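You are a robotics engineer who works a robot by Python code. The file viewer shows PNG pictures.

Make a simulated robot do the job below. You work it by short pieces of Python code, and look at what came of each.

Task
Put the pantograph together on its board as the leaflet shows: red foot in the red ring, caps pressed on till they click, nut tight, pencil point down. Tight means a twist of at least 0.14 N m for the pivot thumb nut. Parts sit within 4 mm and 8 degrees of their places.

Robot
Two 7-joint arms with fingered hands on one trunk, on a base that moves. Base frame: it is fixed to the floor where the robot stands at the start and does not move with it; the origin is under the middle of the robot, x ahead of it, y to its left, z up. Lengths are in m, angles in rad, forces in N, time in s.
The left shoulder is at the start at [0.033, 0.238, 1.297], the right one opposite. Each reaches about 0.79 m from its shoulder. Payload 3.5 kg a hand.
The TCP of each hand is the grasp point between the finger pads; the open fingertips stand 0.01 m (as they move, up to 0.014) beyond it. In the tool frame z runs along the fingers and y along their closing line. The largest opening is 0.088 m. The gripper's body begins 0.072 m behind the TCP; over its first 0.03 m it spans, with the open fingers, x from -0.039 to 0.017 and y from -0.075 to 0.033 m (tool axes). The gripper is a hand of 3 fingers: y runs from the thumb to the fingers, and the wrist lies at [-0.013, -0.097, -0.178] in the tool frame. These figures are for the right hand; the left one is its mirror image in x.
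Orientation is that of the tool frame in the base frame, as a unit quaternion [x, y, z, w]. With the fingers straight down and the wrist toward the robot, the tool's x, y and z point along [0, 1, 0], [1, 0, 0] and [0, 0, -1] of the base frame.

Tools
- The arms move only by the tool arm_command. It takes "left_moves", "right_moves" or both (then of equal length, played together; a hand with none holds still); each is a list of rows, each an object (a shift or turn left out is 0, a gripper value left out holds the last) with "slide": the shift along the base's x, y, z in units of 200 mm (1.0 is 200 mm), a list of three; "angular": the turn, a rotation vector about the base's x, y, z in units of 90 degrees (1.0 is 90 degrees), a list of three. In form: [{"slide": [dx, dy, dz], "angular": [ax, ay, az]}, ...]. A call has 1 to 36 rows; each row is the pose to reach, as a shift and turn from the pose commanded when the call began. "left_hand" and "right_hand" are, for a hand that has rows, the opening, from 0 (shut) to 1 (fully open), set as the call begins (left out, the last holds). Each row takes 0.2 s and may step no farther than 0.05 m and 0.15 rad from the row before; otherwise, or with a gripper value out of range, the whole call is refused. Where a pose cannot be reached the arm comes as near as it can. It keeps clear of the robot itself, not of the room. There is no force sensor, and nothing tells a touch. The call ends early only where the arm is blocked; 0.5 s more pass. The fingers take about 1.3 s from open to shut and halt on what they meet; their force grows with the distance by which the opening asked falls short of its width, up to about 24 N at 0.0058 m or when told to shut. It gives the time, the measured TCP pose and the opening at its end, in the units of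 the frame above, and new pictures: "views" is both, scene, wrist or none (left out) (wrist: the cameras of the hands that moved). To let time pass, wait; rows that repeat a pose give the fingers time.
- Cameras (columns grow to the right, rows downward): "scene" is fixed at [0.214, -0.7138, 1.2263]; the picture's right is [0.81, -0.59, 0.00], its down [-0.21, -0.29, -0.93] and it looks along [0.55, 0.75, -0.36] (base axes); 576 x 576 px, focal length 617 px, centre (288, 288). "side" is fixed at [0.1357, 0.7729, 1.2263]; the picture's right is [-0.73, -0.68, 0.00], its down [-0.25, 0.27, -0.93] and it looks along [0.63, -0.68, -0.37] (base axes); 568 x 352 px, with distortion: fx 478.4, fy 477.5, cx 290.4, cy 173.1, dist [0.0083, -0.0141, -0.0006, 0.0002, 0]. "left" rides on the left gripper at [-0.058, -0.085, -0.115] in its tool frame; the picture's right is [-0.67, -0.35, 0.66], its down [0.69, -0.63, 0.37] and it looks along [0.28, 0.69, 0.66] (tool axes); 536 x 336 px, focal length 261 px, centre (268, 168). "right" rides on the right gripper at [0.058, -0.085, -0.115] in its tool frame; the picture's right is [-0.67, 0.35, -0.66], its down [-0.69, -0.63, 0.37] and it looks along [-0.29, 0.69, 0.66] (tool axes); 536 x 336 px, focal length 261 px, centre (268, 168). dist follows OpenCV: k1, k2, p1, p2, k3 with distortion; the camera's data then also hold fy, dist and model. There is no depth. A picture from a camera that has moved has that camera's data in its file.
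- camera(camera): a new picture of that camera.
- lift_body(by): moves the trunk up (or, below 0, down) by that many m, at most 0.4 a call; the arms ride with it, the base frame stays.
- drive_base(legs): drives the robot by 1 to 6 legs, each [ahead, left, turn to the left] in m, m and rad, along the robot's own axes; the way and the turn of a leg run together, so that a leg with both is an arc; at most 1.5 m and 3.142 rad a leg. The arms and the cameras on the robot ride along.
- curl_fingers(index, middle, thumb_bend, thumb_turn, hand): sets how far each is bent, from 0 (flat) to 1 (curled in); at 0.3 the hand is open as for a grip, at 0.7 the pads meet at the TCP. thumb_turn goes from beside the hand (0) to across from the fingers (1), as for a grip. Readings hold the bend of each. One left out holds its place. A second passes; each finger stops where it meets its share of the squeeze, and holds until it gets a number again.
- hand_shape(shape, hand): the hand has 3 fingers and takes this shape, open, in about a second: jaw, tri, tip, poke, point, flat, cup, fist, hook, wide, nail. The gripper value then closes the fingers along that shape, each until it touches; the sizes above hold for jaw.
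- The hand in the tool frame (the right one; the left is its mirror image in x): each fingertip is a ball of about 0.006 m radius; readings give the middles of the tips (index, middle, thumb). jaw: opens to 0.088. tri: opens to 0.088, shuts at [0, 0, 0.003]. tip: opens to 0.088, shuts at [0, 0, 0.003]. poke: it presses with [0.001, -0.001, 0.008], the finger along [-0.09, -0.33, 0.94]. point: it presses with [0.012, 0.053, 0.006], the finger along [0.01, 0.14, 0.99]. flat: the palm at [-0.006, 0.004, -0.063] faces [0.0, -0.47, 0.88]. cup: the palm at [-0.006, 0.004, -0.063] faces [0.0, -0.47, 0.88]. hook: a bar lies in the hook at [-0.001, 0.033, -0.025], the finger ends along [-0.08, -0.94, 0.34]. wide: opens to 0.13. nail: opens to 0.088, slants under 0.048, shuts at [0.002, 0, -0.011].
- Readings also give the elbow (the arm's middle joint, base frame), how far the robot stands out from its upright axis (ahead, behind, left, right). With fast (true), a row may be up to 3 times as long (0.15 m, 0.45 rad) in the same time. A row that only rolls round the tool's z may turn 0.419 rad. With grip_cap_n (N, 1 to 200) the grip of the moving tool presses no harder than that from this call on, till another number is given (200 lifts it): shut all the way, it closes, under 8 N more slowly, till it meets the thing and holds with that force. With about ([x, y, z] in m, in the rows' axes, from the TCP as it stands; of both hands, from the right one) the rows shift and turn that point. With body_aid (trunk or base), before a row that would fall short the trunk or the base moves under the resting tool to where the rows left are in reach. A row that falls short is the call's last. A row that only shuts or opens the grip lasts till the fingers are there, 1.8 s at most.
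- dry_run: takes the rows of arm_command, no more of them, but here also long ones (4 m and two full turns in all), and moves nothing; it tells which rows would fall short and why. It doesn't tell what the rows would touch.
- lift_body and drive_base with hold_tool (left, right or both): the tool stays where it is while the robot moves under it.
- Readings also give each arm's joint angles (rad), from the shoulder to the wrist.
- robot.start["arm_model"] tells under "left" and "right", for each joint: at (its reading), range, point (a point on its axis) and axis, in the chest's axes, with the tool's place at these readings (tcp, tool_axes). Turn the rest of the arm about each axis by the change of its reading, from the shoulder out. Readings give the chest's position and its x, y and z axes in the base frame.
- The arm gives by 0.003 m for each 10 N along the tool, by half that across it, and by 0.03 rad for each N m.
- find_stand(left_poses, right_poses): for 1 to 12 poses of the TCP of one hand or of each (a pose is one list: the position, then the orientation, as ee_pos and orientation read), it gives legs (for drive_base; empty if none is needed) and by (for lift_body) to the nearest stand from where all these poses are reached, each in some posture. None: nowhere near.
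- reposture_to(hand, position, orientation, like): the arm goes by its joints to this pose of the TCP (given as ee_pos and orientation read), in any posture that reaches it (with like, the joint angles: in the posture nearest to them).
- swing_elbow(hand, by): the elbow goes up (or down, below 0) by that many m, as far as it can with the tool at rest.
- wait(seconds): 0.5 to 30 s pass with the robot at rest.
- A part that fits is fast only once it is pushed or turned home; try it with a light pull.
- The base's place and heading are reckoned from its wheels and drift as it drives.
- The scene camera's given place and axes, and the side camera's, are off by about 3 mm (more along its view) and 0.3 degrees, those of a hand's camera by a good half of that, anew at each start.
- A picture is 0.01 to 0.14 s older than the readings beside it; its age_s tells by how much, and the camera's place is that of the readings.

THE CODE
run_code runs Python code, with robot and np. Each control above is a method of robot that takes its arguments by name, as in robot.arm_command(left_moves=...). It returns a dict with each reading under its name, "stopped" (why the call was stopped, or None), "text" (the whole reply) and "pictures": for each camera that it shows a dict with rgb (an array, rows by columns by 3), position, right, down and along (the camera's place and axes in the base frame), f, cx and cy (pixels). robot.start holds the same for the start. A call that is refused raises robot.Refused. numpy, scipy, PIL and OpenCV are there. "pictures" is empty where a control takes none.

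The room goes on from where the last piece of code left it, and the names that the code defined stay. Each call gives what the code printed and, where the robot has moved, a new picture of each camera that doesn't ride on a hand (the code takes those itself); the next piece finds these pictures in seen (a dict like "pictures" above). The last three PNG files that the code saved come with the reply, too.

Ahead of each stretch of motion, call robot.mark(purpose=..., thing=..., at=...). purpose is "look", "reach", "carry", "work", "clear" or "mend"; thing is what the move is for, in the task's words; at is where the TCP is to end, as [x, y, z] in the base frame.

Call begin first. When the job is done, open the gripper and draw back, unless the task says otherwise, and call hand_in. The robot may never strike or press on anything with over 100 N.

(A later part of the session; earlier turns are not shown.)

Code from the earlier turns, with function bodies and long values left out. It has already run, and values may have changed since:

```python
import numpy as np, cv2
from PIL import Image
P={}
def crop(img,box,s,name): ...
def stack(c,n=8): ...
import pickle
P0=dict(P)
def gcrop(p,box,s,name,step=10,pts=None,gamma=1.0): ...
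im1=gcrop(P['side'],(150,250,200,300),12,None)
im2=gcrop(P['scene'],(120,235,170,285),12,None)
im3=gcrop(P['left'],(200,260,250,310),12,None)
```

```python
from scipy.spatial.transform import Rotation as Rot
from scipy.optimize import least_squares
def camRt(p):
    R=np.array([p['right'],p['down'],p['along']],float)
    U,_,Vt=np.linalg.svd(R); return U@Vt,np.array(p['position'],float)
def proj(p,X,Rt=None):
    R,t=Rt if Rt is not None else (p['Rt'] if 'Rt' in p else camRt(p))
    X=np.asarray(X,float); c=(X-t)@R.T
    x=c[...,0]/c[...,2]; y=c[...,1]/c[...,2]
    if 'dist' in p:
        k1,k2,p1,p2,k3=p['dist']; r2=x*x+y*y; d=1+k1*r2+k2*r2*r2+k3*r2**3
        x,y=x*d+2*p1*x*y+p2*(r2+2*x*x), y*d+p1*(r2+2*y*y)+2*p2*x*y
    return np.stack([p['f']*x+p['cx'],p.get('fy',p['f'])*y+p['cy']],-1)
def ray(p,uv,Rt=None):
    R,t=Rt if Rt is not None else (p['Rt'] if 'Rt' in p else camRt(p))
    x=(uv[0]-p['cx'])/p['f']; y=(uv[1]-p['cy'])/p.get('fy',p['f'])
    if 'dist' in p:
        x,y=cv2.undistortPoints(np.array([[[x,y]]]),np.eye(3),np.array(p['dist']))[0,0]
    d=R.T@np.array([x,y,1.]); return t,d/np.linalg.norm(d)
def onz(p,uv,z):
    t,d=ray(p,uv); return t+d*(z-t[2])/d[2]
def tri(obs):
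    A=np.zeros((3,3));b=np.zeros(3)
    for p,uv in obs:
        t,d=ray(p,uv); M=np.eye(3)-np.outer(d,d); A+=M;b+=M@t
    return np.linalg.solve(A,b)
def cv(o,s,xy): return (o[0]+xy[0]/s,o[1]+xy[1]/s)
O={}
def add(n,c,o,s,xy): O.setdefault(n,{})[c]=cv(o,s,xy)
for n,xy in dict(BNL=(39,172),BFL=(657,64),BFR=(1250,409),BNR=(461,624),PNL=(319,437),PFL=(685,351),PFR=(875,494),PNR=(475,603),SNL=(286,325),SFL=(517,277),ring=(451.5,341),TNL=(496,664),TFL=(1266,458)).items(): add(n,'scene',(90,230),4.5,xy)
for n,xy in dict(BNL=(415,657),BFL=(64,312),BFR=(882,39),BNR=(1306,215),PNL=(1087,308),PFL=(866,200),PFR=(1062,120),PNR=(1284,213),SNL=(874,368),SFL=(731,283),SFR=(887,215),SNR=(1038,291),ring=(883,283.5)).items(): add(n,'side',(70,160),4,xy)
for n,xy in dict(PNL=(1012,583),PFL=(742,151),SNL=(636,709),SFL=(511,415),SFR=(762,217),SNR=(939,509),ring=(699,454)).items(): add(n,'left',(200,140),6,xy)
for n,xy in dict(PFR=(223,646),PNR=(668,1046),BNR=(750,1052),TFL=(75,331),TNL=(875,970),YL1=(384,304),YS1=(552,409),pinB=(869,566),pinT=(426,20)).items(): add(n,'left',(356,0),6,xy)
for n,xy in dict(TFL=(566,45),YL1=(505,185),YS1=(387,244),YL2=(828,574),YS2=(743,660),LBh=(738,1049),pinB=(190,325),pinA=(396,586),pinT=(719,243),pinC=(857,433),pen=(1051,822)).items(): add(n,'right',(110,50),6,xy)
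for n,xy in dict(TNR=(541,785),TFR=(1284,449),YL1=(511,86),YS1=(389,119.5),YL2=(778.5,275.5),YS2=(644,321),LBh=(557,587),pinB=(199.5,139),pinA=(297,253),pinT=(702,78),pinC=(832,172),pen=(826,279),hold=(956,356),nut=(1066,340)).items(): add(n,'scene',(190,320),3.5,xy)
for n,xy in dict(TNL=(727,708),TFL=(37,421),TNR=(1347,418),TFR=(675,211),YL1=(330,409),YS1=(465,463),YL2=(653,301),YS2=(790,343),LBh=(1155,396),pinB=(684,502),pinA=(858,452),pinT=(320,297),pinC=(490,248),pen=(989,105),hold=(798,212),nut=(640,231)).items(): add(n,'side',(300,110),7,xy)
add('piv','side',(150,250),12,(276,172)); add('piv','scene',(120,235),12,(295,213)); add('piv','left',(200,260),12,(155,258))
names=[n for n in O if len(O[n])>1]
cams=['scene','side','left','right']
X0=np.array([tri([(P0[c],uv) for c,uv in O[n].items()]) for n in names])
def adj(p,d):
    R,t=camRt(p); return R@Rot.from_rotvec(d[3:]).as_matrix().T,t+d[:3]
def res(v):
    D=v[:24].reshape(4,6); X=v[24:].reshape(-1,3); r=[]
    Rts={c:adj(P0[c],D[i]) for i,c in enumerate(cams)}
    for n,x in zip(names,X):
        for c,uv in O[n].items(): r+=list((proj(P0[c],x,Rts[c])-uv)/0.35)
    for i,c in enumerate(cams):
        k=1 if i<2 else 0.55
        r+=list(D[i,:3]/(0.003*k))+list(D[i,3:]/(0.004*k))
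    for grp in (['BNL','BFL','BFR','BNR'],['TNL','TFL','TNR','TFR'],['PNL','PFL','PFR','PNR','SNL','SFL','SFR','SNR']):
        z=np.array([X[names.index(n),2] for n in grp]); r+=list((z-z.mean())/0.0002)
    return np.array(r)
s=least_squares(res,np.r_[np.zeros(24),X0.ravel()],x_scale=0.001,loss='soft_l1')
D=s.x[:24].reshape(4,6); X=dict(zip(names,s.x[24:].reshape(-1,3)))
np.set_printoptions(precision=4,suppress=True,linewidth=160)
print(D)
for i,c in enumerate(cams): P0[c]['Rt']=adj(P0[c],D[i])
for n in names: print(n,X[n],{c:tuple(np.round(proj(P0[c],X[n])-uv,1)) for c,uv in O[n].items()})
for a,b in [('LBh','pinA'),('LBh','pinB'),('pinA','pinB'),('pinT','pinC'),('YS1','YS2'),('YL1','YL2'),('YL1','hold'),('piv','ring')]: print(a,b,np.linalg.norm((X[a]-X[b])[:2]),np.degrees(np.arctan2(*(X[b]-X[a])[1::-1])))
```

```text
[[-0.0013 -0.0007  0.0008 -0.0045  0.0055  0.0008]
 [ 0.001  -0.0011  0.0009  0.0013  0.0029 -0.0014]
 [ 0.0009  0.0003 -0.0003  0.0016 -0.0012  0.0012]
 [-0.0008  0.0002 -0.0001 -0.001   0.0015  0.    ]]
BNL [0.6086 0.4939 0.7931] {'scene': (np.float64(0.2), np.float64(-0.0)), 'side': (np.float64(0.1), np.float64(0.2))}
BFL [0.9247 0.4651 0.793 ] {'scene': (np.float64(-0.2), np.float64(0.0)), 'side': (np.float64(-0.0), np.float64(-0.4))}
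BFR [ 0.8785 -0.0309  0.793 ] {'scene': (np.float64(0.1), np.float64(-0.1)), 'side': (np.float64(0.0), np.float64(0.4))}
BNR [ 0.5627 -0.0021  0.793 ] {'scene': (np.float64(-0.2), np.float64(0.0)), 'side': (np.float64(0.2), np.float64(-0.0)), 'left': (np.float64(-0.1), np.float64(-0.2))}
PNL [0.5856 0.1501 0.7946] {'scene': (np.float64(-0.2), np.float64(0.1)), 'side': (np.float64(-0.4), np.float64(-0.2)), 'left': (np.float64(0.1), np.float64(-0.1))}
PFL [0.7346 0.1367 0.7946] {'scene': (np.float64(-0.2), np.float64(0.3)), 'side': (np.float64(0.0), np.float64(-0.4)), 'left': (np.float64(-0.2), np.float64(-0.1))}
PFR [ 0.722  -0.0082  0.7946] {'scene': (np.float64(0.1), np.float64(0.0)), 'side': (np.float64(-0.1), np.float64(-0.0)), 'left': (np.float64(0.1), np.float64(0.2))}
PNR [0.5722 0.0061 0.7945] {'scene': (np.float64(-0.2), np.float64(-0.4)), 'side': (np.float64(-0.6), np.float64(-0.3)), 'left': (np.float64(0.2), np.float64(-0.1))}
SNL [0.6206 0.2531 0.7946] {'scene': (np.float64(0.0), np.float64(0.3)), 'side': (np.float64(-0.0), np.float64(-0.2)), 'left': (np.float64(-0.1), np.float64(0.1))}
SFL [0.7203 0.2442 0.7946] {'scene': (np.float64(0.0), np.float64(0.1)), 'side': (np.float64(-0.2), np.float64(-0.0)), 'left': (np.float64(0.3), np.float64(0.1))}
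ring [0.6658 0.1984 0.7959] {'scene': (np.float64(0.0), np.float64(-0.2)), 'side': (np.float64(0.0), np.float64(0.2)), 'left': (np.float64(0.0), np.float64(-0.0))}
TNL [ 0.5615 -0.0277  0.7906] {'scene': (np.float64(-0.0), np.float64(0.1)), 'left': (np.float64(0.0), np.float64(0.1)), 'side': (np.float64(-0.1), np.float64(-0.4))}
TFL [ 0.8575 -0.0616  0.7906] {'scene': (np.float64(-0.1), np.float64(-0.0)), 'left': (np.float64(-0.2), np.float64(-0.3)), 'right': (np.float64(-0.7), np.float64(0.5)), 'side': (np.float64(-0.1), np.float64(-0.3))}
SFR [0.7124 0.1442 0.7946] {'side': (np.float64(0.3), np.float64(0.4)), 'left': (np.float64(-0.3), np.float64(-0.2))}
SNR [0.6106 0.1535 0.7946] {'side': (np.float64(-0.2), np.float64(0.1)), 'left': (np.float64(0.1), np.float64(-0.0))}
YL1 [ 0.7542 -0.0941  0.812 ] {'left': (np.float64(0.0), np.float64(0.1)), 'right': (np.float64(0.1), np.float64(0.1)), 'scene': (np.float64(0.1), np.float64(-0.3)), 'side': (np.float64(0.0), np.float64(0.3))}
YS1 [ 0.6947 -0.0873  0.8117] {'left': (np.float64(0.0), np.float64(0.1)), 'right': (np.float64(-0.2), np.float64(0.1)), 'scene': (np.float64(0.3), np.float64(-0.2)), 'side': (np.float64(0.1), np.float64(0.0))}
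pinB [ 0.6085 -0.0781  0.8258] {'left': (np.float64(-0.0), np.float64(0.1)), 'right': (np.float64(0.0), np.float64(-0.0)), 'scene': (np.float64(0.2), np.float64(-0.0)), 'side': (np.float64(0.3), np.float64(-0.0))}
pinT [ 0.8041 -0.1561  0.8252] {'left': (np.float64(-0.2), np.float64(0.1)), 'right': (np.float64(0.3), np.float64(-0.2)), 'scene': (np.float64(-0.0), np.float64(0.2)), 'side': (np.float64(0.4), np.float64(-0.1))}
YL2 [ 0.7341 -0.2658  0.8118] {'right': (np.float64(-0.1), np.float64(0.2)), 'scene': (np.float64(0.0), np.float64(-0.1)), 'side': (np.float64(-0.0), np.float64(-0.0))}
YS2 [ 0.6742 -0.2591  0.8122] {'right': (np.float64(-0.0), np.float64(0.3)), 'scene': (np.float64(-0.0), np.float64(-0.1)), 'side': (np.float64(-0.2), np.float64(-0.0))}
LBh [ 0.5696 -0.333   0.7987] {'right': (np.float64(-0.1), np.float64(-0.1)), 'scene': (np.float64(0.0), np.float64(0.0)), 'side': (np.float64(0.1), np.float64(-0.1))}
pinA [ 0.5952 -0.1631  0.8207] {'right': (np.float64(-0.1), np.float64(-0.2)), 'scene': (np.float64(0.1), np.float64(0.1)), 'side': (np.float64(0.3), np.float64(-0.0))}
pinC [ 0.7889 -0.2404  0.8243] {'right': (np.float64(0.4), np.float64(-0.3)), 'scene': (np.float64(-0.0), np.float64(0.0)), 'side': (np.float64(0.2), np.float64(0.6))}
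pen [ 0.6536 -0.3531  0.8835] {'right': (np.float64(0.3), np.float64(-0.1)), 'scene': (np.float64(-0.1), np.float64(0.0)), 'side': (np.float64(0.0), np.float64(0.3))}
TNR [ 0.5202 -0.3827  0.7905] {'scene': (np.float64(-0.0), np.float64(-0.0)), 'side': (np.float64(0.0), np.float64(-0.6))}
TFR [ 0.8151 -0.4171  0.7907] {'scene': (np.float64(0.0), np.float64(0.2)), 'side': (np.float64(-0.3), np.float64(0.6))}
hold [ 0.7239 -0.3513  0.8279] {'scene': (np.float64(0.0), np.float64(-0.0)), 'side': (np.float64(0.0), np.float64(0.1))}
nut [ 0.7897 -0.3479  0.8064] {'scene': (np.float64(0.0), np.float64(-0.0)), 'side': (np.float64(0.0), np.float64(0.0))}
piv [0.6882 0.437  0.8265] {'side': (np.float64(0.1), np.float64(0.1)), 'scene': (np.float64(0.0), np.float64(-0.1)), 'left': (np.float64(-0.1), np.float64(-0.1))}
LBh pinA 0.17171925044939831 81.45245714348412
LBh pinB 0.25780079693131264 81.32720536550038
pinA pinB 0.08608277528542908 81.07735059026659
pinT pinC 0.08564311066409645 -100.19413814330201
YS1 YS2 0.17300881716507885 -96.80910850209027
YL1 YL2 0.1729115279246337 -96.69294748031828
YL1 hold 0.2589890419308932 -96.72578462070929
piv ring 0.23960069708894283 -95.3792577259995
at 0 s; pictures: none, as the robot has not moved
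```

```python
def Rdown(yaw):  # yaw deg of tool y from base +x
    a=np.radians(yaw); y=np.array([np.cos(a),np.sin(a),0]); z=np.array([0,0,-1.]); return np.array([np.cross(y,z),y,z]).T
def pose(p,yaw): return [float(v) for v in p]+[float(v) for v in Rot.from_matrix(Rdown(yaw)).as_quat()]
print(pose([0,0,0],0))
for c,uv in [('side',(400,241.5)),('side',(534,174)),('side',(44,201)),('scene',(78,275)),('scene',(268,574)),('side',(98,224)),('side',(269,174)),('scene',(370,314)),('scene',(263,250))]: print(c,uv,onz(P0[c],uv,0.781))
print('leaflet top',tri([(P0['side'],(51.5,79)),(P0['scene'],(319.5,130.7))]),tri([(P0['side'],(231.5,58.6)),(P0['scene'],(448.7,158.5))]))
tests={
'L LB':dict(left_poses=[pose([0.592,-0.185,0.805],-8.6),pose([0.785,0.323,0.81],-139.3),pose([0.785,0.323,0.85],-139.3)]),
'L LB pick':dict(left_poses=[pose([0.592,-0.185,0.805],-8.6)]),
'L LB place':dict(left_poses=[pose([0.785,0.323,0.81],-139.3)]),
'R LB':dict(right_poses=[pose([0.592,-0.185,0.805],171.4),pose([0.785,0.323,0.81],40.7)]),
'R LB pick':dict(right_poses=[pose([0.592,-0.185,0.805],171.4)]),
'R SB':dict(right_poses=[pose([0.797,-0.198,0.81],-10),pose([0.694,0.165,0.81],40.7)]),
'L YS':dict(left_poses=[pose([0.684,-0.173,0.81],-6.8),pose([0.733,0.252,0.82],-51.5)]),
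'L YL':dict(left_poses=[pose([0.737,-0.24,0.81],-6.8),pose([0.745,0.15,0.82],-51.5)]),
'R YL':dict(right_poses=[pose([0.737,-0.24,0.81],-6.8),pose([0.745,0.15,0.82],-51.5)]),
'R YS':dict(right_poses=[pose([0.684,-0.173,0.81],-6.8),pose([0.733,0.252,0.82],-51.5)]),
'R nut':dict(right_poses=[pose([0.79,-0.348,0.80],0),pose([0.688,0.437,0.83],40)]),
'L nut':dict(left_poses=[pose([0.79,-0.348,0.80],-50),pose([0.688,0.437,0.83],0)]),
}
for k,v in tests.items():
    r=robot.find_stand(**v); print(k,r['text'])
```

```text
[0.0, 0.0, 0.0, 0.7071067811865475, 0.7071067811865475, 0.0, 0.0]
side (400, 241.5) [0.5103 0.0709 0.781 ]
side (534, 174) [ 0.4402 -0.4448  0.781 ]
side (44, 201) [1.1668 0.4447 0.781 ]
scene (78, 275) [0.5696 0.5126 0.781 ]
scene (268, 574) [ 0.4477 -0.3615  0.781 ]
side (98, 224) [0.9809 0.4158 0.781 ]
side (269, 174) [0.9207 0.0021 0.781 ]
scene (370, 314) [0.92   0.0071 0.781 ]
scene (263, 250) [0.9718 0.4224 0.781 ]
leaflet top [1.1173 0.4006 1.0444] [ 1.0652 -0.0164  1.0442]
L LB legs: [[0.225, 0.075, 0.0], [0.0, 0.0, -0.262]]
by: -0.3
L LB pick legs: [[0.075, -0.075, 0.0]]
by: -0.2
L LB place legs: [[0.3, 0.075, 0.0]]
by: -0.3
R LB legs: [[0.225, 0.225, 0.0]]
by: -0.3
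R LB pick legs: [[0.15, 0.0, 0.0]]
by: -0.2
R SB legs: [[0.15, 0.075, 0.0]]
by: -0.3
L YS legs: [[0.15, -0.075, 0.0]]
by: -0.3
L YL legs: [[0.15, -0.15, 0.0]]
by: -0.3
R YL legs: [[0.225, 0.225, 0.0]]
by: -0.2
R YS legs: [[0.225, 0.225, 0.0]]
by: -0.3
R nut legs: [[0.225, 0.15, 0.0], [0.0, 0.0, 0.524]]
by: -0.2
L nut legs: [[0.225, -0.15, 0.0], [0.0, 0.0, -0.262]]
by: -0.3
at 0 s; pictures: scene, side
```

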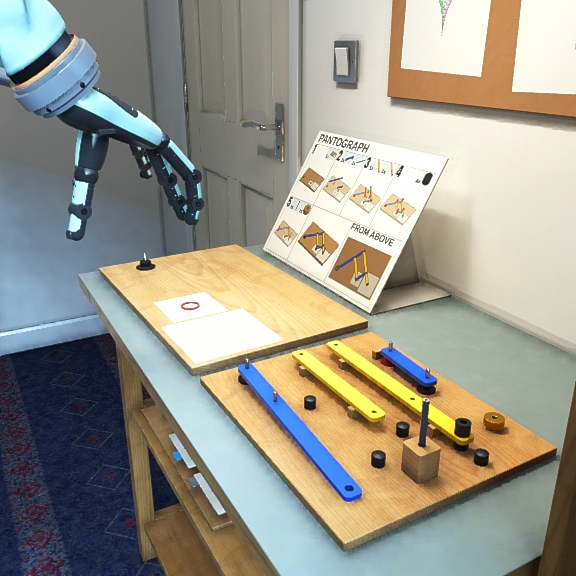

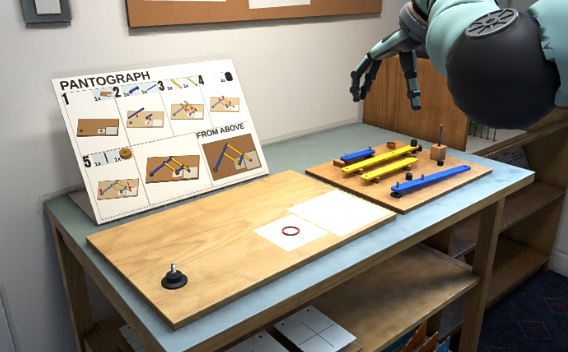

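```python
robot.mark(purpose='reach',thing='long blue bar',at=[0.592,-0.185,0.805])
r=robot.lift_body(by=-0.15)
print(r['text'])
```

```text
time: 2.4
left_ee_pos: [0.5231, 0.1293, 0.9058]
left_orientation: [0.707, 0.708, -0.001, 0.0]
left_grip_width: 0.0879
left_shape: jaw
left_bend: [0.3, 0.3, 0.3, 0.97]
left_fingertips: [[-0.0046, 0.0487, 0.0016], [0.0096, 0.0507, 0.0031], [-0.0003, -0.0506, 0.0007]]
left_joint angles: [0.944, 0.714, -0.688, 1.993, 1.227, -2.023, 1.71]
left_elbow: [0.2958, 0.3822, 0.9892]
right_ee_pos: [0.4075, -0.2258, 0.9362]
right_orientation: [0.708, 0.706, 0.002, -0.002]
right_grip_width: 0.0877
right_shape: jaw
right_bend: [0.3, 0.3, 0.3, 0.97]
right_fingertips: [[0.0051, 0.0492, 0.0019], [-0.0099, 0.0502, 0.0027], [-0.0001, -0.0496, 0.0016]]
right_joint angles: [0.496, 0.698, -0.148, 2.494, 1.604, -2.569, 1.806]
right_elbow: [0.1915, -0.4185, 0.9225]
trunk travel left (down, up): [-0.215, 0.24]
robot x, y, heading: [0.0019, -0.0011, -0.001]
stands out: [0.587, 0.23, 0.454, 0.488]
chest position: [0.0194, -0.001, 1.1374]
chest axes: [[0.9879, 0.0001, -0.1554], [0.0, 1.0, 0.0003], [0.1554, -0.0003, 0.9879]]
at 2 s; pictures: scene, side
```

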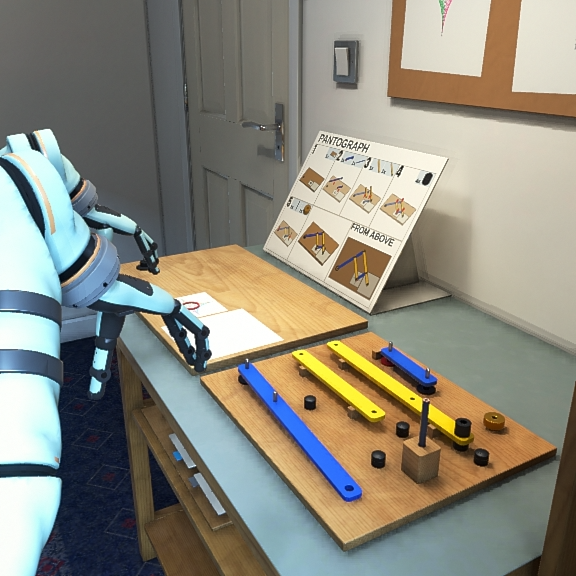

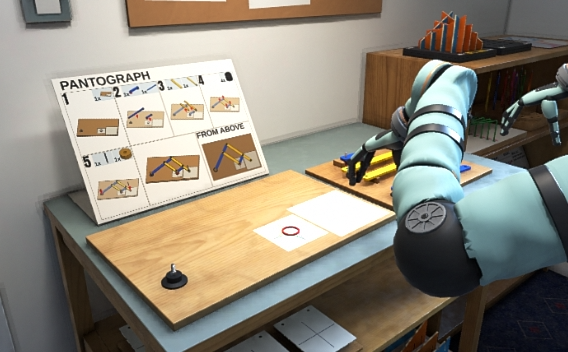

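```python
def snap(c,n=8):
    ims=[];ps=[];rs=[]
    for i in range(n):
        r=robot.camera(camera=c); p=r['pictures'][c]; ims.append(p['rgb'].astype(float)); ps.append(p); rs.append(r)
    p=dict(ps[-1]); p['rgb']=np.clip(np.mean(ims,0)+.5,0,255).astype(np.uint8); p['cam']=c
    p['rd']={k:v for k,v in rs[-1].items() if k not in('pictures','text')}
    return p
P1={c:snap(c,12 if c in('left','right') else 3) for c in cams}
print(P1['left']['rd'])
print({k:v for k,v in P1['left'].items() if k not in('rgb','rd')})
gcrop(P1['left'],(0,0,536,336),2.5,'a.png',step=50); gcrop(P1['right'],(0,0,536,336),2.5,'b.png',step=50)
AM=robot.start['arm_model']
def fk(h,q):
    m=AM[h]; T=np.eye(4); pts=[];axs=[]
    for i in range(7):
        a=np.array(m['axis'][i]); a=a/np.linalg.norm(a); p=np.array(m['point'][i])
        pts.append(T[:3,:3]@p+T[:3,3]); axs.append(T[:3,:3]@a)
        R=Rot.from_rotvec(a*(q[i]-m['at'][i])).as_matrix(); Ti=np.eye(4); Ti[:3,:3]=R; Ti[:3,3]=p-R@p; T=T@Ti
    return T[:3,:3]@np.array(m['tcp'])+T[:3,3], T[:3,:3]@np.array(m['tool_axes']).T, np.array(pts),np.array(axs)
for h in('left','right'):
    p,R,pts,_=fk(h,r[h+'_joint angles']); C=np.array(r['chest axes']).T; print(C@p+r['chest position'],r[h+'_ee_pos'],C@pts[3]+r['chest position'])
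```

```text
{'stopped': None, 'taken': ''}
{'position': array([0.4389, 0.073 , 1.0201]), 'right': array([-0.3483, -0.6706, -0.655 ]), 'down': array([-0.6304,  0.6846, -0.3658]), 'along': array([ 0.6938,  0.2855, -0.6612]), 'f': 260.6, 'cx': 268.0, 'cy': 168.0, 'age_s': 0.044, 'cam': 'left'}
[0.5214 0.1283 0.9082] [0.5231, 0.1293, 0.9058] [0.296  0.3803 0.9919]
[ 0.4049 -0.2263  0.9401] [0.4075, -0.2258, 0.9362] [ 0.1934 -0.4171  0.923 ]
at 2 s; pictures: a.png, b.png
```

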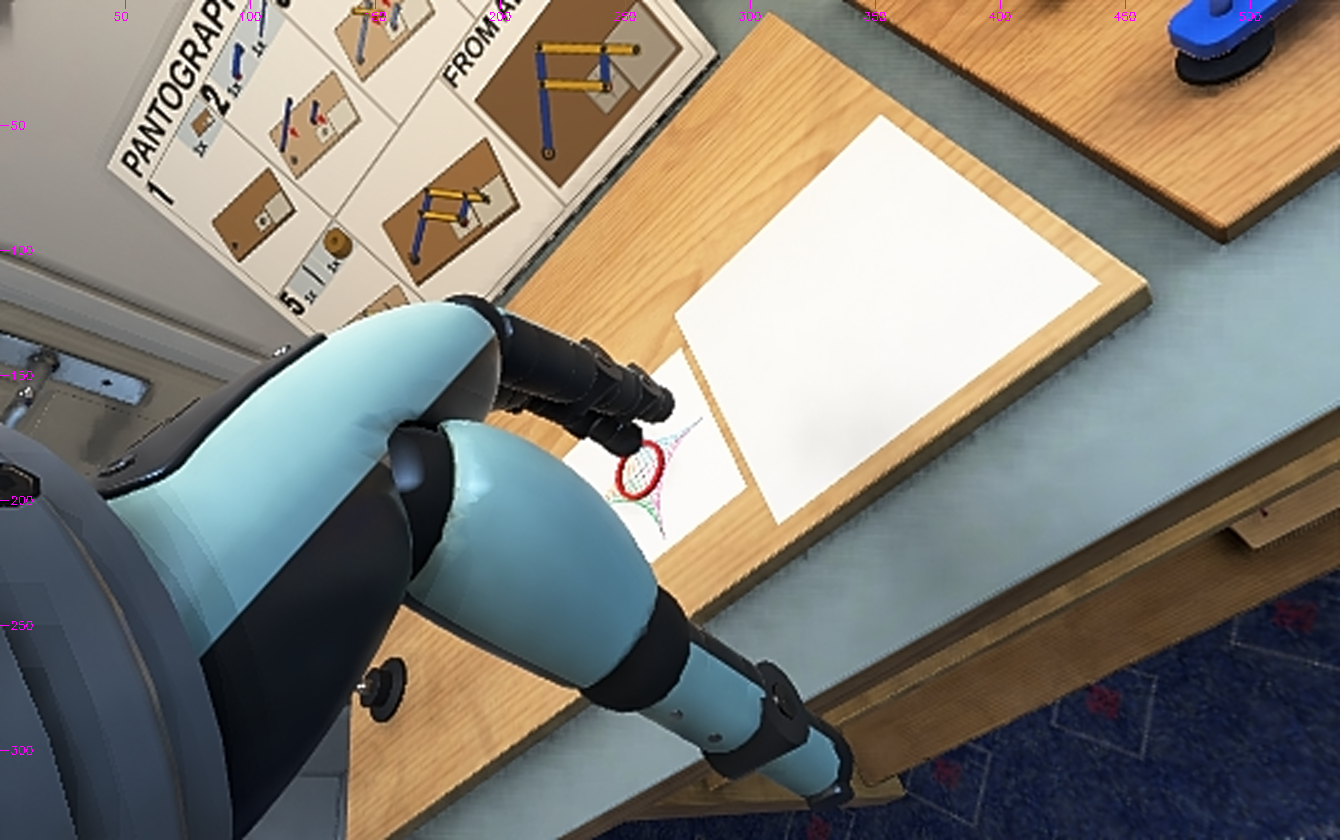

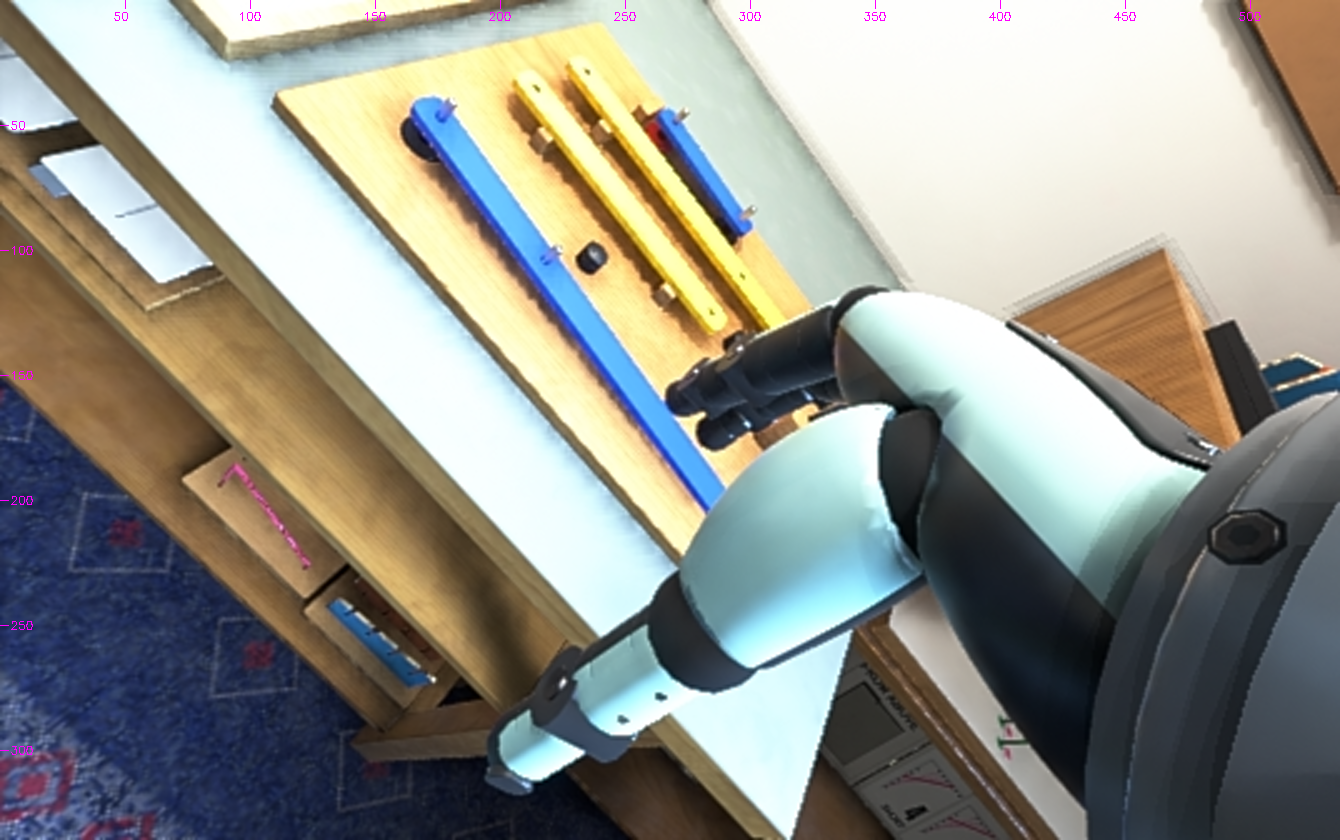

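```python
import time
def rod(a,t):
    K=np.array([[0,-a[2],a[1]],[a[2],0,-a[0]],[-a[1],a[0],0]]); return np.eye(3)+np.sin(t)*K+(1-np.cos(t))*K@K
AMn={h:dict(ax=np.array(AM[h]['axis'])/np.linalg.norm(AM[h]['axis'],axis=1)[:,None],pt=np.array(AM[h]['point']),at=np.array(AM[h]['at']),rg=np.array(AM[h]['range']),tcp=np.array(AM[h]['tcp']),R=np.array(AM[h]['tool_axes']).T) for h in('left','right')}
def fk(h,q):
    m=AMn[h]; R=np.eye(3); t=np.zeros(3); pts=np.zeros((7,3)); axs=np.zeros((7,3))
    for i in range(7):
        a=m['ax'][i];p=m['pt'][i]; pts[i]=R@p+t; axs[i]=R@a
        Ri=rod(a,q[i]-m['at'][i]); t=t+R@(p-Ri@p); R=R@Ri
    return R@m['tcp']+t,R@m['R'],pts,axs
def rv(R): return cv2.Rodrigues(R)[0].ravel()
def ik(h,p,R,q0,chest,it=60,mg=0.05):
    Cp,CR=chest; pc=CR.T@(np.array(p)-Cp); Rc=CR.T@R; q=np.array(q0,float); rg=AMn[h]['rg']
    for k in range(it):
        x,Rx,pts,axs=fk(h,q); e=np.r_[pc-x,0.3*rv(Rc@Rx.T)]
        if np.linalg.norm(e)<2e-4: break
        J=np.vstack([np.cross(axs,x-pts).T,0.3*axs.T])
        for _ in range(2):
            dq=J.T@np.linalg.solve(J@J.T+1e-4*np.eye(6),e)
            bad=((q<=rg[:,0]+mg+1e-6)&(dq<0))|((q>=rg[:,1]-mg-1e-6)&(dq>0))
            if not bad.any(): break
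            J=J.copy(); J[:,bad]=0
        dq*=min(1,0.3/np.abs(dq).max()); q=np.clip(q+dq,rg[:,0]+mg,rg[:,1]-mg)
    return q,np.linalg.norm(e),CR@pts[3]+Cp
def chest_at(x,y,hd,d):
    Rz=rod(np.array([0,0,1.]),hd); lean=0.025+0.87*d
    return np.array([x,y,0])+Rz@np.array([-0.0213+0.26*d,0,1.29-1.02*d]), Rz@rod(np.array([0,1.,0]),lean)
def chest_of(r): return np.array(r['chest position']),np.array(r['chest axes']).T
qL=np.array(r['left_joint angles']); qR=np.array(robot.start['right_joint angles'])
print(fk('left',qL)[2])
def yawrange(h,p,ch,y0):
    q0=qL if h=='left' else qR
    q,e,_=ik(h,p,Rdown(y0),q0,ch,100)
    if e>1e-3: return None
    out=[]
    for sg in(-1,1):
        qq=q.copy(); y=y0
        while abs(y-y0)<200:
            q2,e,_=ik(h,p,Rdown(y+sg*10),qq,ch,25)
            if e>1e-3: break
            qq=q2;y+=sg*10
        out.append(y)
    return out
TP=dict(LBp=[0.592,-0.185,0.805],SBp=[0.797,-0.198,0.81],YSp=[0.684,-0.173,0.81],YLp=[0.737,-0.24,0.81],nut=[0.79,-0.348,0.8],pen=[0.654,-0.353,0.87],LB=[0.785,0.323,0.81],SB=[0.694,0.165,0.81],YS=[0.733,0.252,0.82],YL=[0.745,0.15,0.82],B=[0.857,0.24,0.83],A=[0.801,0.306,0.83],O=[0.688,0.437,0.83],Pn=[0.654,0.079,0.9])
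t0=time.time()
for st in [(0.25,0.05,-0.09,0.25),(0.25,0.15,-0.09,0.25),(0.25,0.0,-0.09,0.25)]:
    ch=chest_at(*st); print(st)
    for h in('left','right'):
        print(' ',h,{k:yawrange(h,p,ch,(-40 if p[1]<0 else -10) if h=='left' else (40 if p[1]>0 else 10)) for k,p in TP.items()})
print(time.time()-t0)
```

```text
[[ 0.0372  0.1728  0.0012]
 [ 0.0533  0.2377  0.0091]
 [ 0.1204  0.2868 -0.0264]
 [ 0.2959  0.3812 -0.1008]
 [ 0.3504  0.3088 -0.0694]
 [ 0.4082  0.1421  0.0122]
 [ 0.4477  0.1421 -0.0261]]
(0.25, 0.05, -0.09, 0.25)
  left {'LBp': [-190, -10], 'SBp': [-90, 10], 'YSp': [-160, 10], 'YLp': [-100, 0], 'nut': None, 'pen': None, 'LB': [-130, 70], 'SB': [-170, 20], 'YS': [-140, 40], 'YL': [-160, 60], 'B': [-140, 90], 'A': [-130, 80], 'O': [-110, 80], 'Pn': [-150, 70]}
  right {'LBp': None, 'SBp': [-110, 130], 'YSp': [-60, 150], 'YLp': [-100, 130], 'nut': [-160, 120], 'pen': [-70, 100], 'LB': None, 'SB': [-10, 180], 'YS': [-20, 120], 'YL': [-30, 150], 'B': [10, 50], 'A': [30, 50], 'O': None, 'Pn': [-60, 160]}
(0.25, 0.15, -0.09, 0.25)
  left {'LBp': [-130, -20], 'SBp': None, 'YSp': [-110, -10], 'YLp': None, 'nut': None, 'pen': None, 'LB': [-150, 60], 'SB': [-180, 70], 'YS': [-160, 50], 'YL': [-170, 70], 'B': [-150, 90], 'A': [-140, 70], 'O': [-130, 50], 'Pn': [-160, 60]}
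  right {'LBp': None, 'SBp': [-150, 120], 'YSp': [-100, 130], 'YLp': [-170, 120], 'nut': [-150, 90], 'pen': [-100, 80], 'LB': [-30, 100], 'SB': [-20, 170], 'YS': [-20, 150], 'YL': [-30, 160], 'B': [-40, 90], 'A': [-30, 100], 'O': [20, 100], 'Pn': [-70, 140]}
(0.25, 0.0, -0.09, 0.25)
  left {'LBp': [-200, 40], 'SBp': [-110, 40], 'YSp': [-190, 50], 'YLp': [-130, 30], 'nut': None, 'pen': [-110, -20], 'LB': [-120, 80], 'SB': None, 'YS': [-130, 50], 'YL': [-150, 40], 'B': [-130, 90], 'A': [-120, 80], 'O': [-100, 100], 'Pn': None}
  right {'LBp': None, 'SBp': [-90, 140], 'YSp': [-50, 160], 'YLp': [-80, 140], 'nut': [-150, 120], 'pen': [-60, 100], 'LB': None, 'SB': [-20, 150], 'YS': [0, 100], 'YL': [-50, 130], 'B': None, 'A': None, 'O': None, 'Pn': [-60, 160]}
8.039084911346436
at 2 s; pictures: none, as the robot has not moved
```

```python
def reach(h,p,yaw,ch,ystart=None):
    q0=qL if h=='left' else qR
    best=None
    rng=np.random.default_rng(0)
    for k in range(4):
        q,e,el=ik(h,p,Rdown(yaw),q0+(rng.normal(0,.5,7) if k else 0),ch,80,mg=0.12)
        if best is None or e<best[1]: best=(q,e,el)
        if e<1e-3: break
    return best
keys=[('left',[0.588,-0.21,0.805],-8.6),('left',[0.77,0.342,0.81],-139.3),('right',TP['SBp'],-10),('right',TP['SB'],40.7),('right',TP['YSp'],-6.8),('right',TP['YS'],-51.5),('left',TP['YSp'],-6.8),('left',TP['YS'],-51.5),('right',TP['YLp'],-6.8),('right',TP['YL'],-51.5),('right',TP['A'],40),('right',TP['B'],40),('right',TP['O'],60),('right',TP['nut'],0),('right',TP['pen'],0)]
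for st in [(0.26,0.10,-0.14,0.2),(0.26,0.13,-0.14,0.2),(0.26,0.13,-0.14,0.25),(0.27,0.16,-0.14,0.22),(0.27,0.16,-0.25,0.22),(0.27,0.16,0,0.22),(0.27,0.2,-0.14,0.22)]:
    ch=chest_at(*st); print(st,[ (int(round(b[1]*1000)),round(float(b[2][2]),2)) for b in (reach(h,p,y,ch) for h,p,y in keys)])
for k,v in {'all':dict(left_poses=[pose(p,y) for h,p,y in keys[:2]],right_poses=[pose(p,y) for h,p,y in keys if h=='right']),
 'all2':dict(left_poses=[pose(p,y) for h,p,y in keys if h=='left'],right_poses=[pose(p,y) for i,(h,p,y) in enumerate(keys) if h=='right' and i not in(4,5)])}.items():
    print(k,robot.find_stand(**v)['text'])
```

```text
(0.26, 0.1, -0.14, 0.2) [(8, 1.06), (0, 0.99), (0, 0.84), (0, 0.84), (0, 0.8), (41, 1.09), (0, 0.96), (0, 0.97), (0, 0.82), (18, 0.93), (0, 1.01), (0, 1.0), (63, 1.12), (0, 0.85), (0, 0.82)]
(0.26, 0.13, -0.14, 0.2) [(77, 1.03), (0, 0.99), (0, 0.84), (0, 0.83), (0, 0.8), (8, 1.11), (0, 1.0), (0, 0.95), (0, 0.82), (22, 0.89), (0, 0.97), (0, 0.97), (39, 1.05), (0, 0.86), (0, 0.83)]
(0.26, 0.13, -0.14, 0.25) [(39, 1.1), (3, 0.97), (0, 0.79), (0, 0.79), (0, 0.75), (66, 0.93), (0, 0.95), (0, 0.92), (0, 0.77), (58, 0.85), (0, 0.92), (0, 0.93), (4, 1.07), (0, 0.81), (0, 0.81)]
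(0.27, 0.16, -0.14, 0.22) [(97, 1.1), (0, 0.97), (0, 0.82), (0, 0.8), (0, 0.78), (51, 0.92), (27, 1.08), (0, 0.93), (0, 0.8), (38, 0.84), (0, 0.92), (0, 0.93), (0, 1.0), (0, 0.85), (0, 0.82)]
(0.27, 0.16, -0.25, 0.22) [(48, 1.11), (0, 0.98), (0, 0.83), (0, 0.82), (0, 0.78), (60, 0.93), (0, 0.97), (0, 0.95), (0, 0.81), (32, 0.88), (0, 0.95), (0, 0.96), (40, 1.11), (0, 0.86), (0, 0.83)]
(0.27, 0.16, 0, 0.22) [(186, 1.14), (0, 0.97), (0, 0.81), (0, 0.79), (0, 0.89), (59, 0.9), (100, 1.09), (0, 0.91), (0, 0.79), (38, 0.82), (0, 0.89), (0, 0.9), (0, 0.92), (0, 0.83), (0, 0.82)]
(0.27, 0.2, -0.14, 0.22) [(148, 1.06), (0, 0.96), (0, 0.82), (0, 0.79), (0, 0.78), (48, 0.91), (73, 1.08), (0, 0.91), (0, 0.81), (28, 0.83), (0, 0.9), (0, 0.91), (0, 0.93), (0, 0.86), (0, 0.83)]
all legs: None
by: None
all2 legs: None
by: None
at 2 s; pictures: scene, side
```

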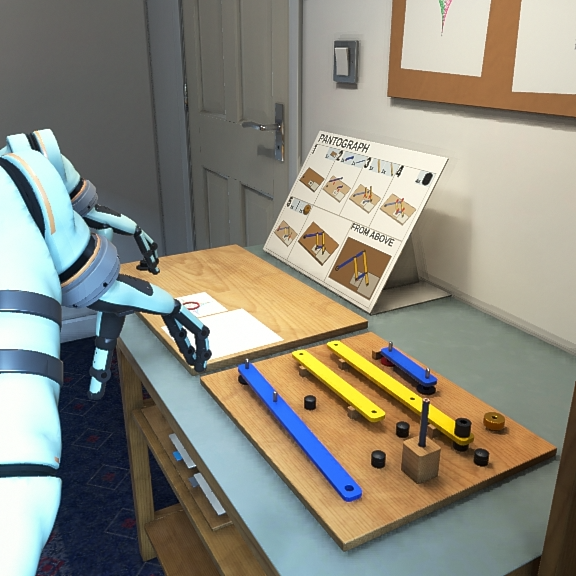

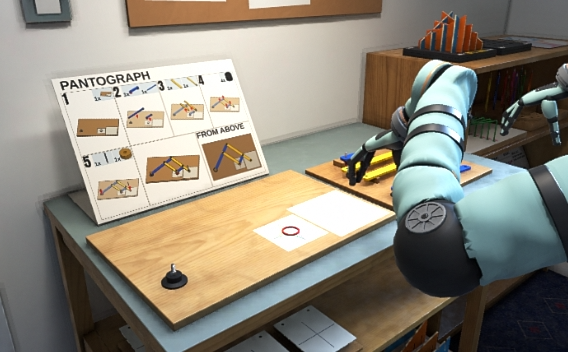

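```python
keys=[('left',[0.77,0.342,0.81],-139.3),('left',TP['O'],0),('left',TP['O'],-100),('right',TP['SBp'],-10),('right',TP['SB'],40.7),('right',TP['YSp'],-6.8),('right',TP['YS'],-51.5),('right',[0.742,-0.205,0.81],-6.8),('right',[0.771,0.172,0.82],-51.5),('right',TP['A'],40),('right',TP['B'],40),('right',TP['O'],60),('right',TP['nut'],0),('right',TP['pen'],0)]
for st in [(0.28,0.22,-0.14,0.2),(0.28,0.25,-0.14,0.2),(0.29,0.28,-0.14,0.2),(0.29,0.25,-0.14,0.15),(0.29,0.25,-0.3,0.2),(0.29,0.25,0,0.2),(0.3,0.3,-0.3,0.2)]:
    ch=chest_at(*st); print(st,[ (int(round(b[1]*1000)),round(float(b[2][2]),2)) for b in (reach(h,p,y,ch) for h,p,y in keys)])
print(robot.find_stand(left_poses=[pose(p,y) for h,p,y in keys if h=='left'],right_poses=[pose(p,y) for h,p,y in keys if h=='right'][:9])['text'])
print(robot.find_stand(right_poses=[pose(p,y) for h,p,y in keys if h=='right'])['text'])
print(robot.find_stand(right_poses=[pose(p,y) for h,p,y in keys if h=='right']+[pose([0.588,-0.21,0.805],171.4)])['text'])
print(robot.find_stand(left_poses=[pose([0.588,-0.21,0.805],-8.6),pose([0.588,-0.21,0.9],-8.6)])['text'])
print(robot.find_stand(left_poses=[pose([0.588,-0.21,0.805],-8.6)],right_poses=[pose(TP['SBp'],-10)])['text'])
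```

```text
(0.28, 0.22, -0.14, 0.2) [(0, 0.97), (46, 0.83), (0, 1.01), (0, 0.84), (0, 0.81), (0, 0.8), (42, 0.88), (0, 0.82), (8, 0.86), (0, 0.9), (0, 0.91), (0, 0.91), (0, 0.88), (0, 0.86)]
(0.28, 0.25, -0.14, 0.2) [(0, 0.97), (45, 0.79), (0, 0.99), (0, 0.85), (0, 0.8), (0, 0.81), (37, 0.85), (0, 0.83), (0, 0.85), (0, 0.89), (0, 0.9), (0, 0.89), (0, 0.9), (0, 0.87)]
(0.29, 0.28, -0.14, 0.2) [(0, 0.97), (48, 0.79), (0, 0.98), (0, 0.85), (0, 0.8), (0, 0.81), (32, 0.83), (0, 0.83), (0, 0.84), (0, 0.87), (0, 0.89), (0, 0.87), (0, 0.91), (0, 0.89)]
(0.29, 0.25, -0.14, 0.15) [(0, 1.0), (20, 0.83), (0, 1.03), (0, 0.89), (0, 0.85), (0, 0.86), (5, 0.9), (0, 0.88), (0, 0.89), (0, 0.93), (0, 0.94), (0, 0.93), (0, 0.95), (0, 0.9)]
(0.29, 0.25, -0.3, 0.2) [(0, 0.97), (84, 0.85), (0, 1.04), (0, 0.86), (0, 0.81), (0, 0.81), (33, 0.9), (0, 0.84), (1, 0.87), (0, 0.91), (0, 0.93), (0, 0.93), (0, 0.92), (0, 0.87)]
(0.29, 0.25, 0, 0.2) [(0, 0.97), (25, 0.79), (0, 0.97), (0, 0.83), (0, 0.79), (0, 0.8), (40, 0.83), (0, 0.81), (3, 0.83), (0, 0.86), (0, 0.87), (0, 0.87), (0, 0.88), (0, 0.86)]
(0.3, 0.3, -0.3, 0.2) [(0, 0.97), (84, 0.78), (0, 1.02), (0, 0.87), (0, 0.8), (0, 0.82), (29, 0.85), (0, 0.85), (0, 0.85), (0, 0.89), (0, 0.9), (0, 0.88), (0, 0.96), (0, 0.9)]
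legs: [[0.225, 0.225, 0.0]]
by: -0.2
legs: [[0.225, 0.225, 0.0]]
by: -0.2
legs: [[0.225, 0.225, 0.0]]
by: -0.2
legs: [[0.075, -0.075, 0.0]]
by: -0.1
legs: [[0.15, -0.075, 0.0]]
by: -0.1
at 2 s; pictures: scene, side
```

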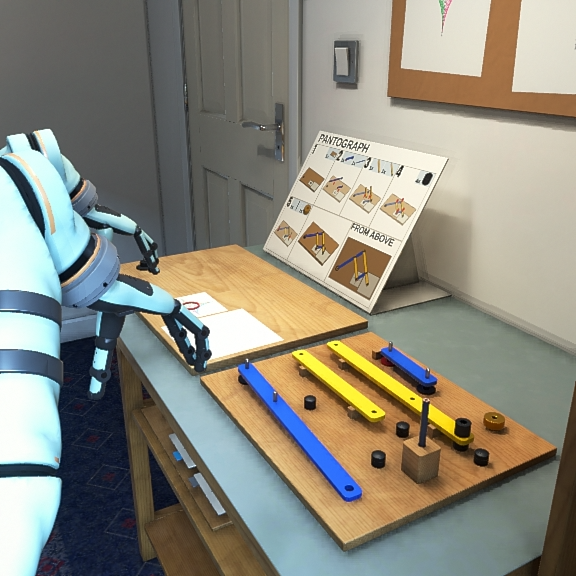

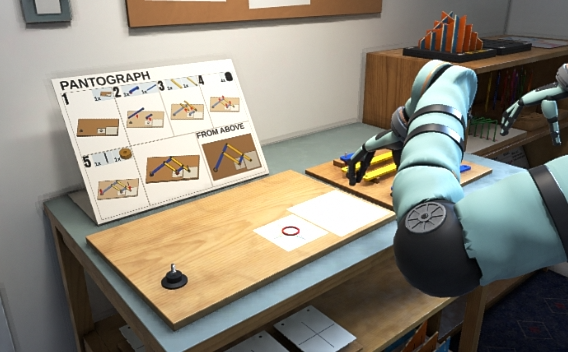

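```python
last=r
def cur(h,r=None):
    r=r or last
    return np.array(r[h+'_ee_pos']),Rot.from_quat(r[h+'_orientation']).as_matrix()
def row(p0,R0,p,R):
    return {'slide':[float(v) for v in (np.array(p)-p0)/0.2],'angular':[float(v) for v in Rot.from_matrix(R@R0.T).as_rotvec()/(np.pi/2)]}
def virt(p,yaw,st):
    Rz=rod(np.array([0,0,1.]),st[2]); return Rz.T@(np.array(p)-[st[0],st[1],0]),Rz.T@Rdown(yaw)
def dry(h,seq):
    p0,R0=cur(h)
    try: return robot.dry_run(**{h+'_moves':[row(p0,R0,p,R) for p,R in seq]})['text']
    except robot.Refused as e: return 'REFUSED '+str(e)
up=np.array([0,0,0.07])
for S1 in [(0.13,-0.06,0),(0.16,-0.03,-0.14),(0.17,0.03,-0.14)]:
  for S2 in [(0.29,0.25,-0.14)]:
    a=np.array([0.588,-0.21,0.805]); b=np.array([0.77,0.342,0.81])
    print(S1,S2,dry('left',[virt(a+up,-8.6,S1),virt(a,-8.6,S1),virt(a+up,-8.6,S1),virt((a+b)/2+up+[0.08,0.1,0],-70,S2),virt(b+up,-139.3,S2),virt(b,-139.3,S2)]))
for S2 in [(0.29,0.25,-0.14),(0.27,0.22,-0.14),(0.27,0.25,0),(0.29,0.3,0)]:
    seq=[]
    for (a,ya,b,yb) in [(TP['SBp'],-10,TP['SB'],40.7),(TP['YSp'],-6.8,TP['YS'],-51.5),([0.742,-0.205,0.81],-6.8,[0.771,0.172,0.82],-51.5)]:
        a=np.array(a);b=np.array(b)
        seq+=[virt(a+up,ya,S2),virt(a,ya,S2),virt(a+up,ya,S2),virt(b+up,yb,S2),virt(b,yb,S2),virt(b+up,yb,S2)]
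    print(S2,dry('right',seq))
```

```text
(0.13, -0.06, 0) (0.29, 0.25, -0.14) every row is in reach
left fingertips at the last pose, as now bent (base frame): [[0.427, 0.125, 0.807], [0.436, 0.115, 0.806], [0.496, 0.196, 0.808]]
(0.16, -0.03, -0.14) (0.29, 0.25, -0.14) every row is in reach
left fingertips at the last pose, as now bent (base frame): [[0.427, 0.125, 0.807], [0.436, 0.115, 0.806], [0.496, 0.196, 0.808]]
(0.17, 0.03, -0.14) (0.29, 0.25, -0.14) left hand would fall short: row 1, 2, 3, 4 (row 1: the arm would meet the other arm; short by 0.04 m and 0.0 rad; another posture of the arm reaches the last pose; with body_aid the robot looks for a place from which the rows are in reach)
left fingertips at the last pose, as now bent (base frame): [[0.427, 0.125, 0.807], [0.436, 0.115, 0.806], [0.496, 0.196, 0.808]]
(0.29, 0.25, -0.14) right hand would fall short: row 10, 11, 12, 16, 17, 18 (row 10: the arm would meet the other arm; short by 0.035 m and 0.07 rad; the last pose is in reach with the trunk moved by -0.1 m; with body_aid the robot looks for a place from which the rows are in reach)
right fingertips at the last pose, as now bent (base frame): [[0.525, -0.039, 0.889], [0.516, -0.05, 0.888], [0.45, 0.025, 0.89]]
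(0.27, 0.22, -0.14) right hand would fall short: row 10, 11, 12, 13, 16, 17, 18 (row 10: the arm would meet the other arm; short by 0.086 m and 0.157 rad; the last pose is in reach with the trunk moved by -0.1 m; with body_aid the robot looks for a place from which the rows are in reach)
right fingertips at the last pose, as now bent (base frame): [[0.541, -0.006, 0.889], [0.532, -0.017, 0.888], [0.465, 0.058, 0.89]]
(0.27, 0.25, 0) right hand would fall short: row 10, 11, 12 (row 10: the arm would meet the other arm; short by 0.024 m and 0.052 rad; another posture of the arm reaches the last pose; with body_aid the robot looks for a place from which the rows are in reach)
right fingertips at the last pose, as now bent (base frame): [[0.534, -0.112, 0.889], [0.524, -0.122, 0.888], [0.469, -0.038, 0.89]]
(0.29, 0.3, 0) right hand would fall short: row 10, 11, 12, 13, 18 (row 10: the arm would meet the robot's body; short by 0.107 m and 0.192 rad; another posture of the arm reaches the last pose; with body_aid the robot looks for a place from which the rows are in reach)
right fingertips at the last pose, as now bent (base frame): [[0.514, -0.162, 0.889], [0.504, -0.172, 0.888], [0.449, -0.088, 0.89]]
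at 2 s; pictures: scene, side
```

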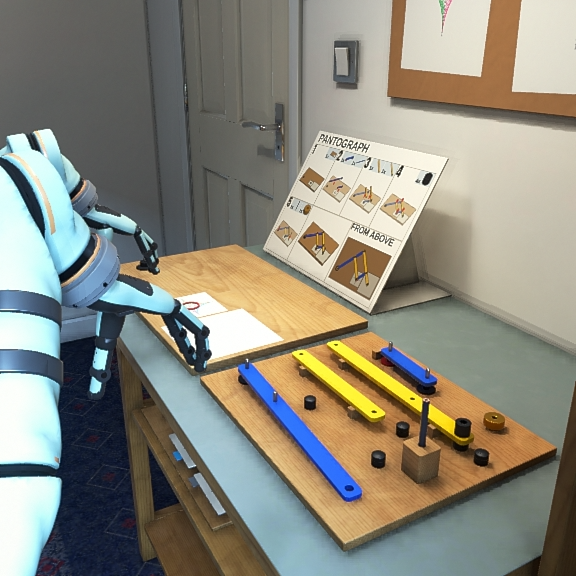

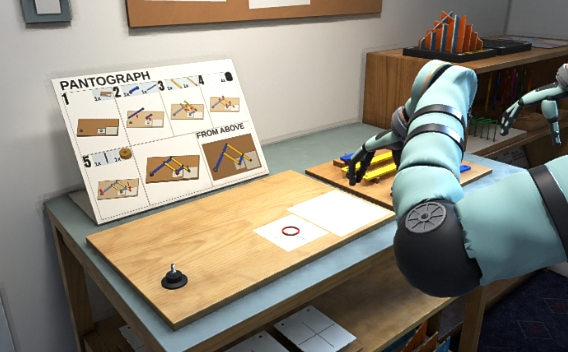

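```python
import re
def dry2(h,seq,park):
    o='left' if h=='right' else 'right'
    p0,R0=cur(h); q0,Q0=cur(o)
    mv=[row(p0,R0,p0,R0)]+[row(p0,R0,p,R) for p,R in seq]; om=[row(q0,Q0,*park)]*len(mv)
    try: return robot.dry_run(**{h+'_moves':mv,o+'_moves':om})['text'].split('\n')[0][:170]
    except robot.Refused as e: return 'REFUSED '+str(e)
parkL=(np.array([0.45,0.38,0.95]),Rdown(-40)); parkR=(np.array([0.42,-0.38,0.95]),Rdown(30))
def pp(S,a,ya,b,yb):
    a=np.array(a);b=np.array(b)
    return [virt(a+up,ya,S),virt(a,ya,S),virt(a+up,ya,S),virt(b+up,yb,S),virt(b,yb,S),virt(b+up,yb,S)]
ys=(TP['YSp'],-6.8,TP['YS'],-51.5); yl=([0.742,-0.205,0.81],-6.8,[0.771,0.172,0.82],-51.5)
for S in [(0.29,0.25,-0.14),(0.27,0.22,-0.14),(0.27,0.25,0),(0.29,0.3,-0.14),(0.29,0.25,0.1),(0.29,0.25,-0.3)]:
    print('R',S,dry2('right',pp(S,*ys)+pp(S,*yl),parkL))
for S in [(0.25,0.0,-0.14),(0.25,0.05,-0.14),(0.27,0.10,-0.14),(0.27,0.10,-0.3),(0.28,0.15,-0.35),(0.28,0.15,-0.5),(0.28,0.2,-0.5)]:
    print('L',S,dry2('left',pp(S,*ys)+pp(S,*yl),parkR))
    print('   LB',dry2('left',pp(S,[0.588,-0.21,0.805],-8.6,[0.77,0.342,0.81],-139.3),parkR))
```

```text
R (0.29, 0.25, -0.14) right hand would fall short: row 5, 6, 7 (row 5: the arm would meet the robot's body; short by 0.014 m and 0.017 rad; the last pose is in reach with the trunk moved by -0
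R (0.27, 0.22, -0.14) every row is in reach
R (0.27, 0.25, 0) right hand would fall short: row 6 (row 6: the arm would meet the robot's body; short by 0.032 m and 0.0 rad; another posture of the arm reaches the last pose; with body_
R (0.29, 0.3, -0.14) right hand would fall short: row 6, 7 (row 6: the arm would meet the robot's body; short by 0.039 m and 0.0 rad; another posture of the arm reaches the last pose; with bo
R (0.29, 0.25, 0.1) right hand would fall short: row 5, 6, 7, 8, 11, 13 (row 5: the arm would meet the robot's body; short by 0.147 m and 0.262 rad; another posture of the arm reaches the la
R (0.29, 0.25, -0.3) every row is in reach
L (0.25, 0.0, -0.14) every row is in reach
   LB every row is in reach
L (0.25, 0.05, -0.14) every row is in reach
   LB every row is in reach
L (0.27, 0.1, -0.14) left hand would fall short: row 8, 9, 10 (row 8: the arm would meet the robot's body; short by 0.016 m and 0.035 rad; another posture of the arm reaches the last pose; wi
   LB left hand would fall short: row 2, 3, 4 (row 2: the arm would meet the robot's body; short by 0.026 m and 0.0 rad; another posture of the arm reaches the last pose; with 
L (0.27, 0.1, -0.3) every row is in reach
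   LB every row is in reach
L (0.28, 0.15, -0.35) left hand would fall short: row 9 (row 9: the arm would meet the robot's body; short by 0.058 m and 0.0 rad; another posture of the arm reaches the last pose; with body_a
   LB left hand would fall short: row 2, 3, 4 (row 2: the arm would meet the robot's body; short by 0.01 m and 0.0 rad; another posture of the arm reaches the last pose; with b
L (0.28, 0.15, -0.5) every row is in reach
   LB every row is in reach
L (0.28, 0.2, -0.5) left hand would fall short: row 8, 9, 10 (row 8: the arm would meet the robot's body; short by 0.004 m and 0.0 rad; another posture of the arm reaches the last pose; with
   LB left hand would fall short: row 2, 3, 4 (row 2: the arm would meet the robot's body; short by 0.013 m and 0.017 rad; another posture of the arm reaches the last pose; wit
at 2 s; pictures: scene, side
```

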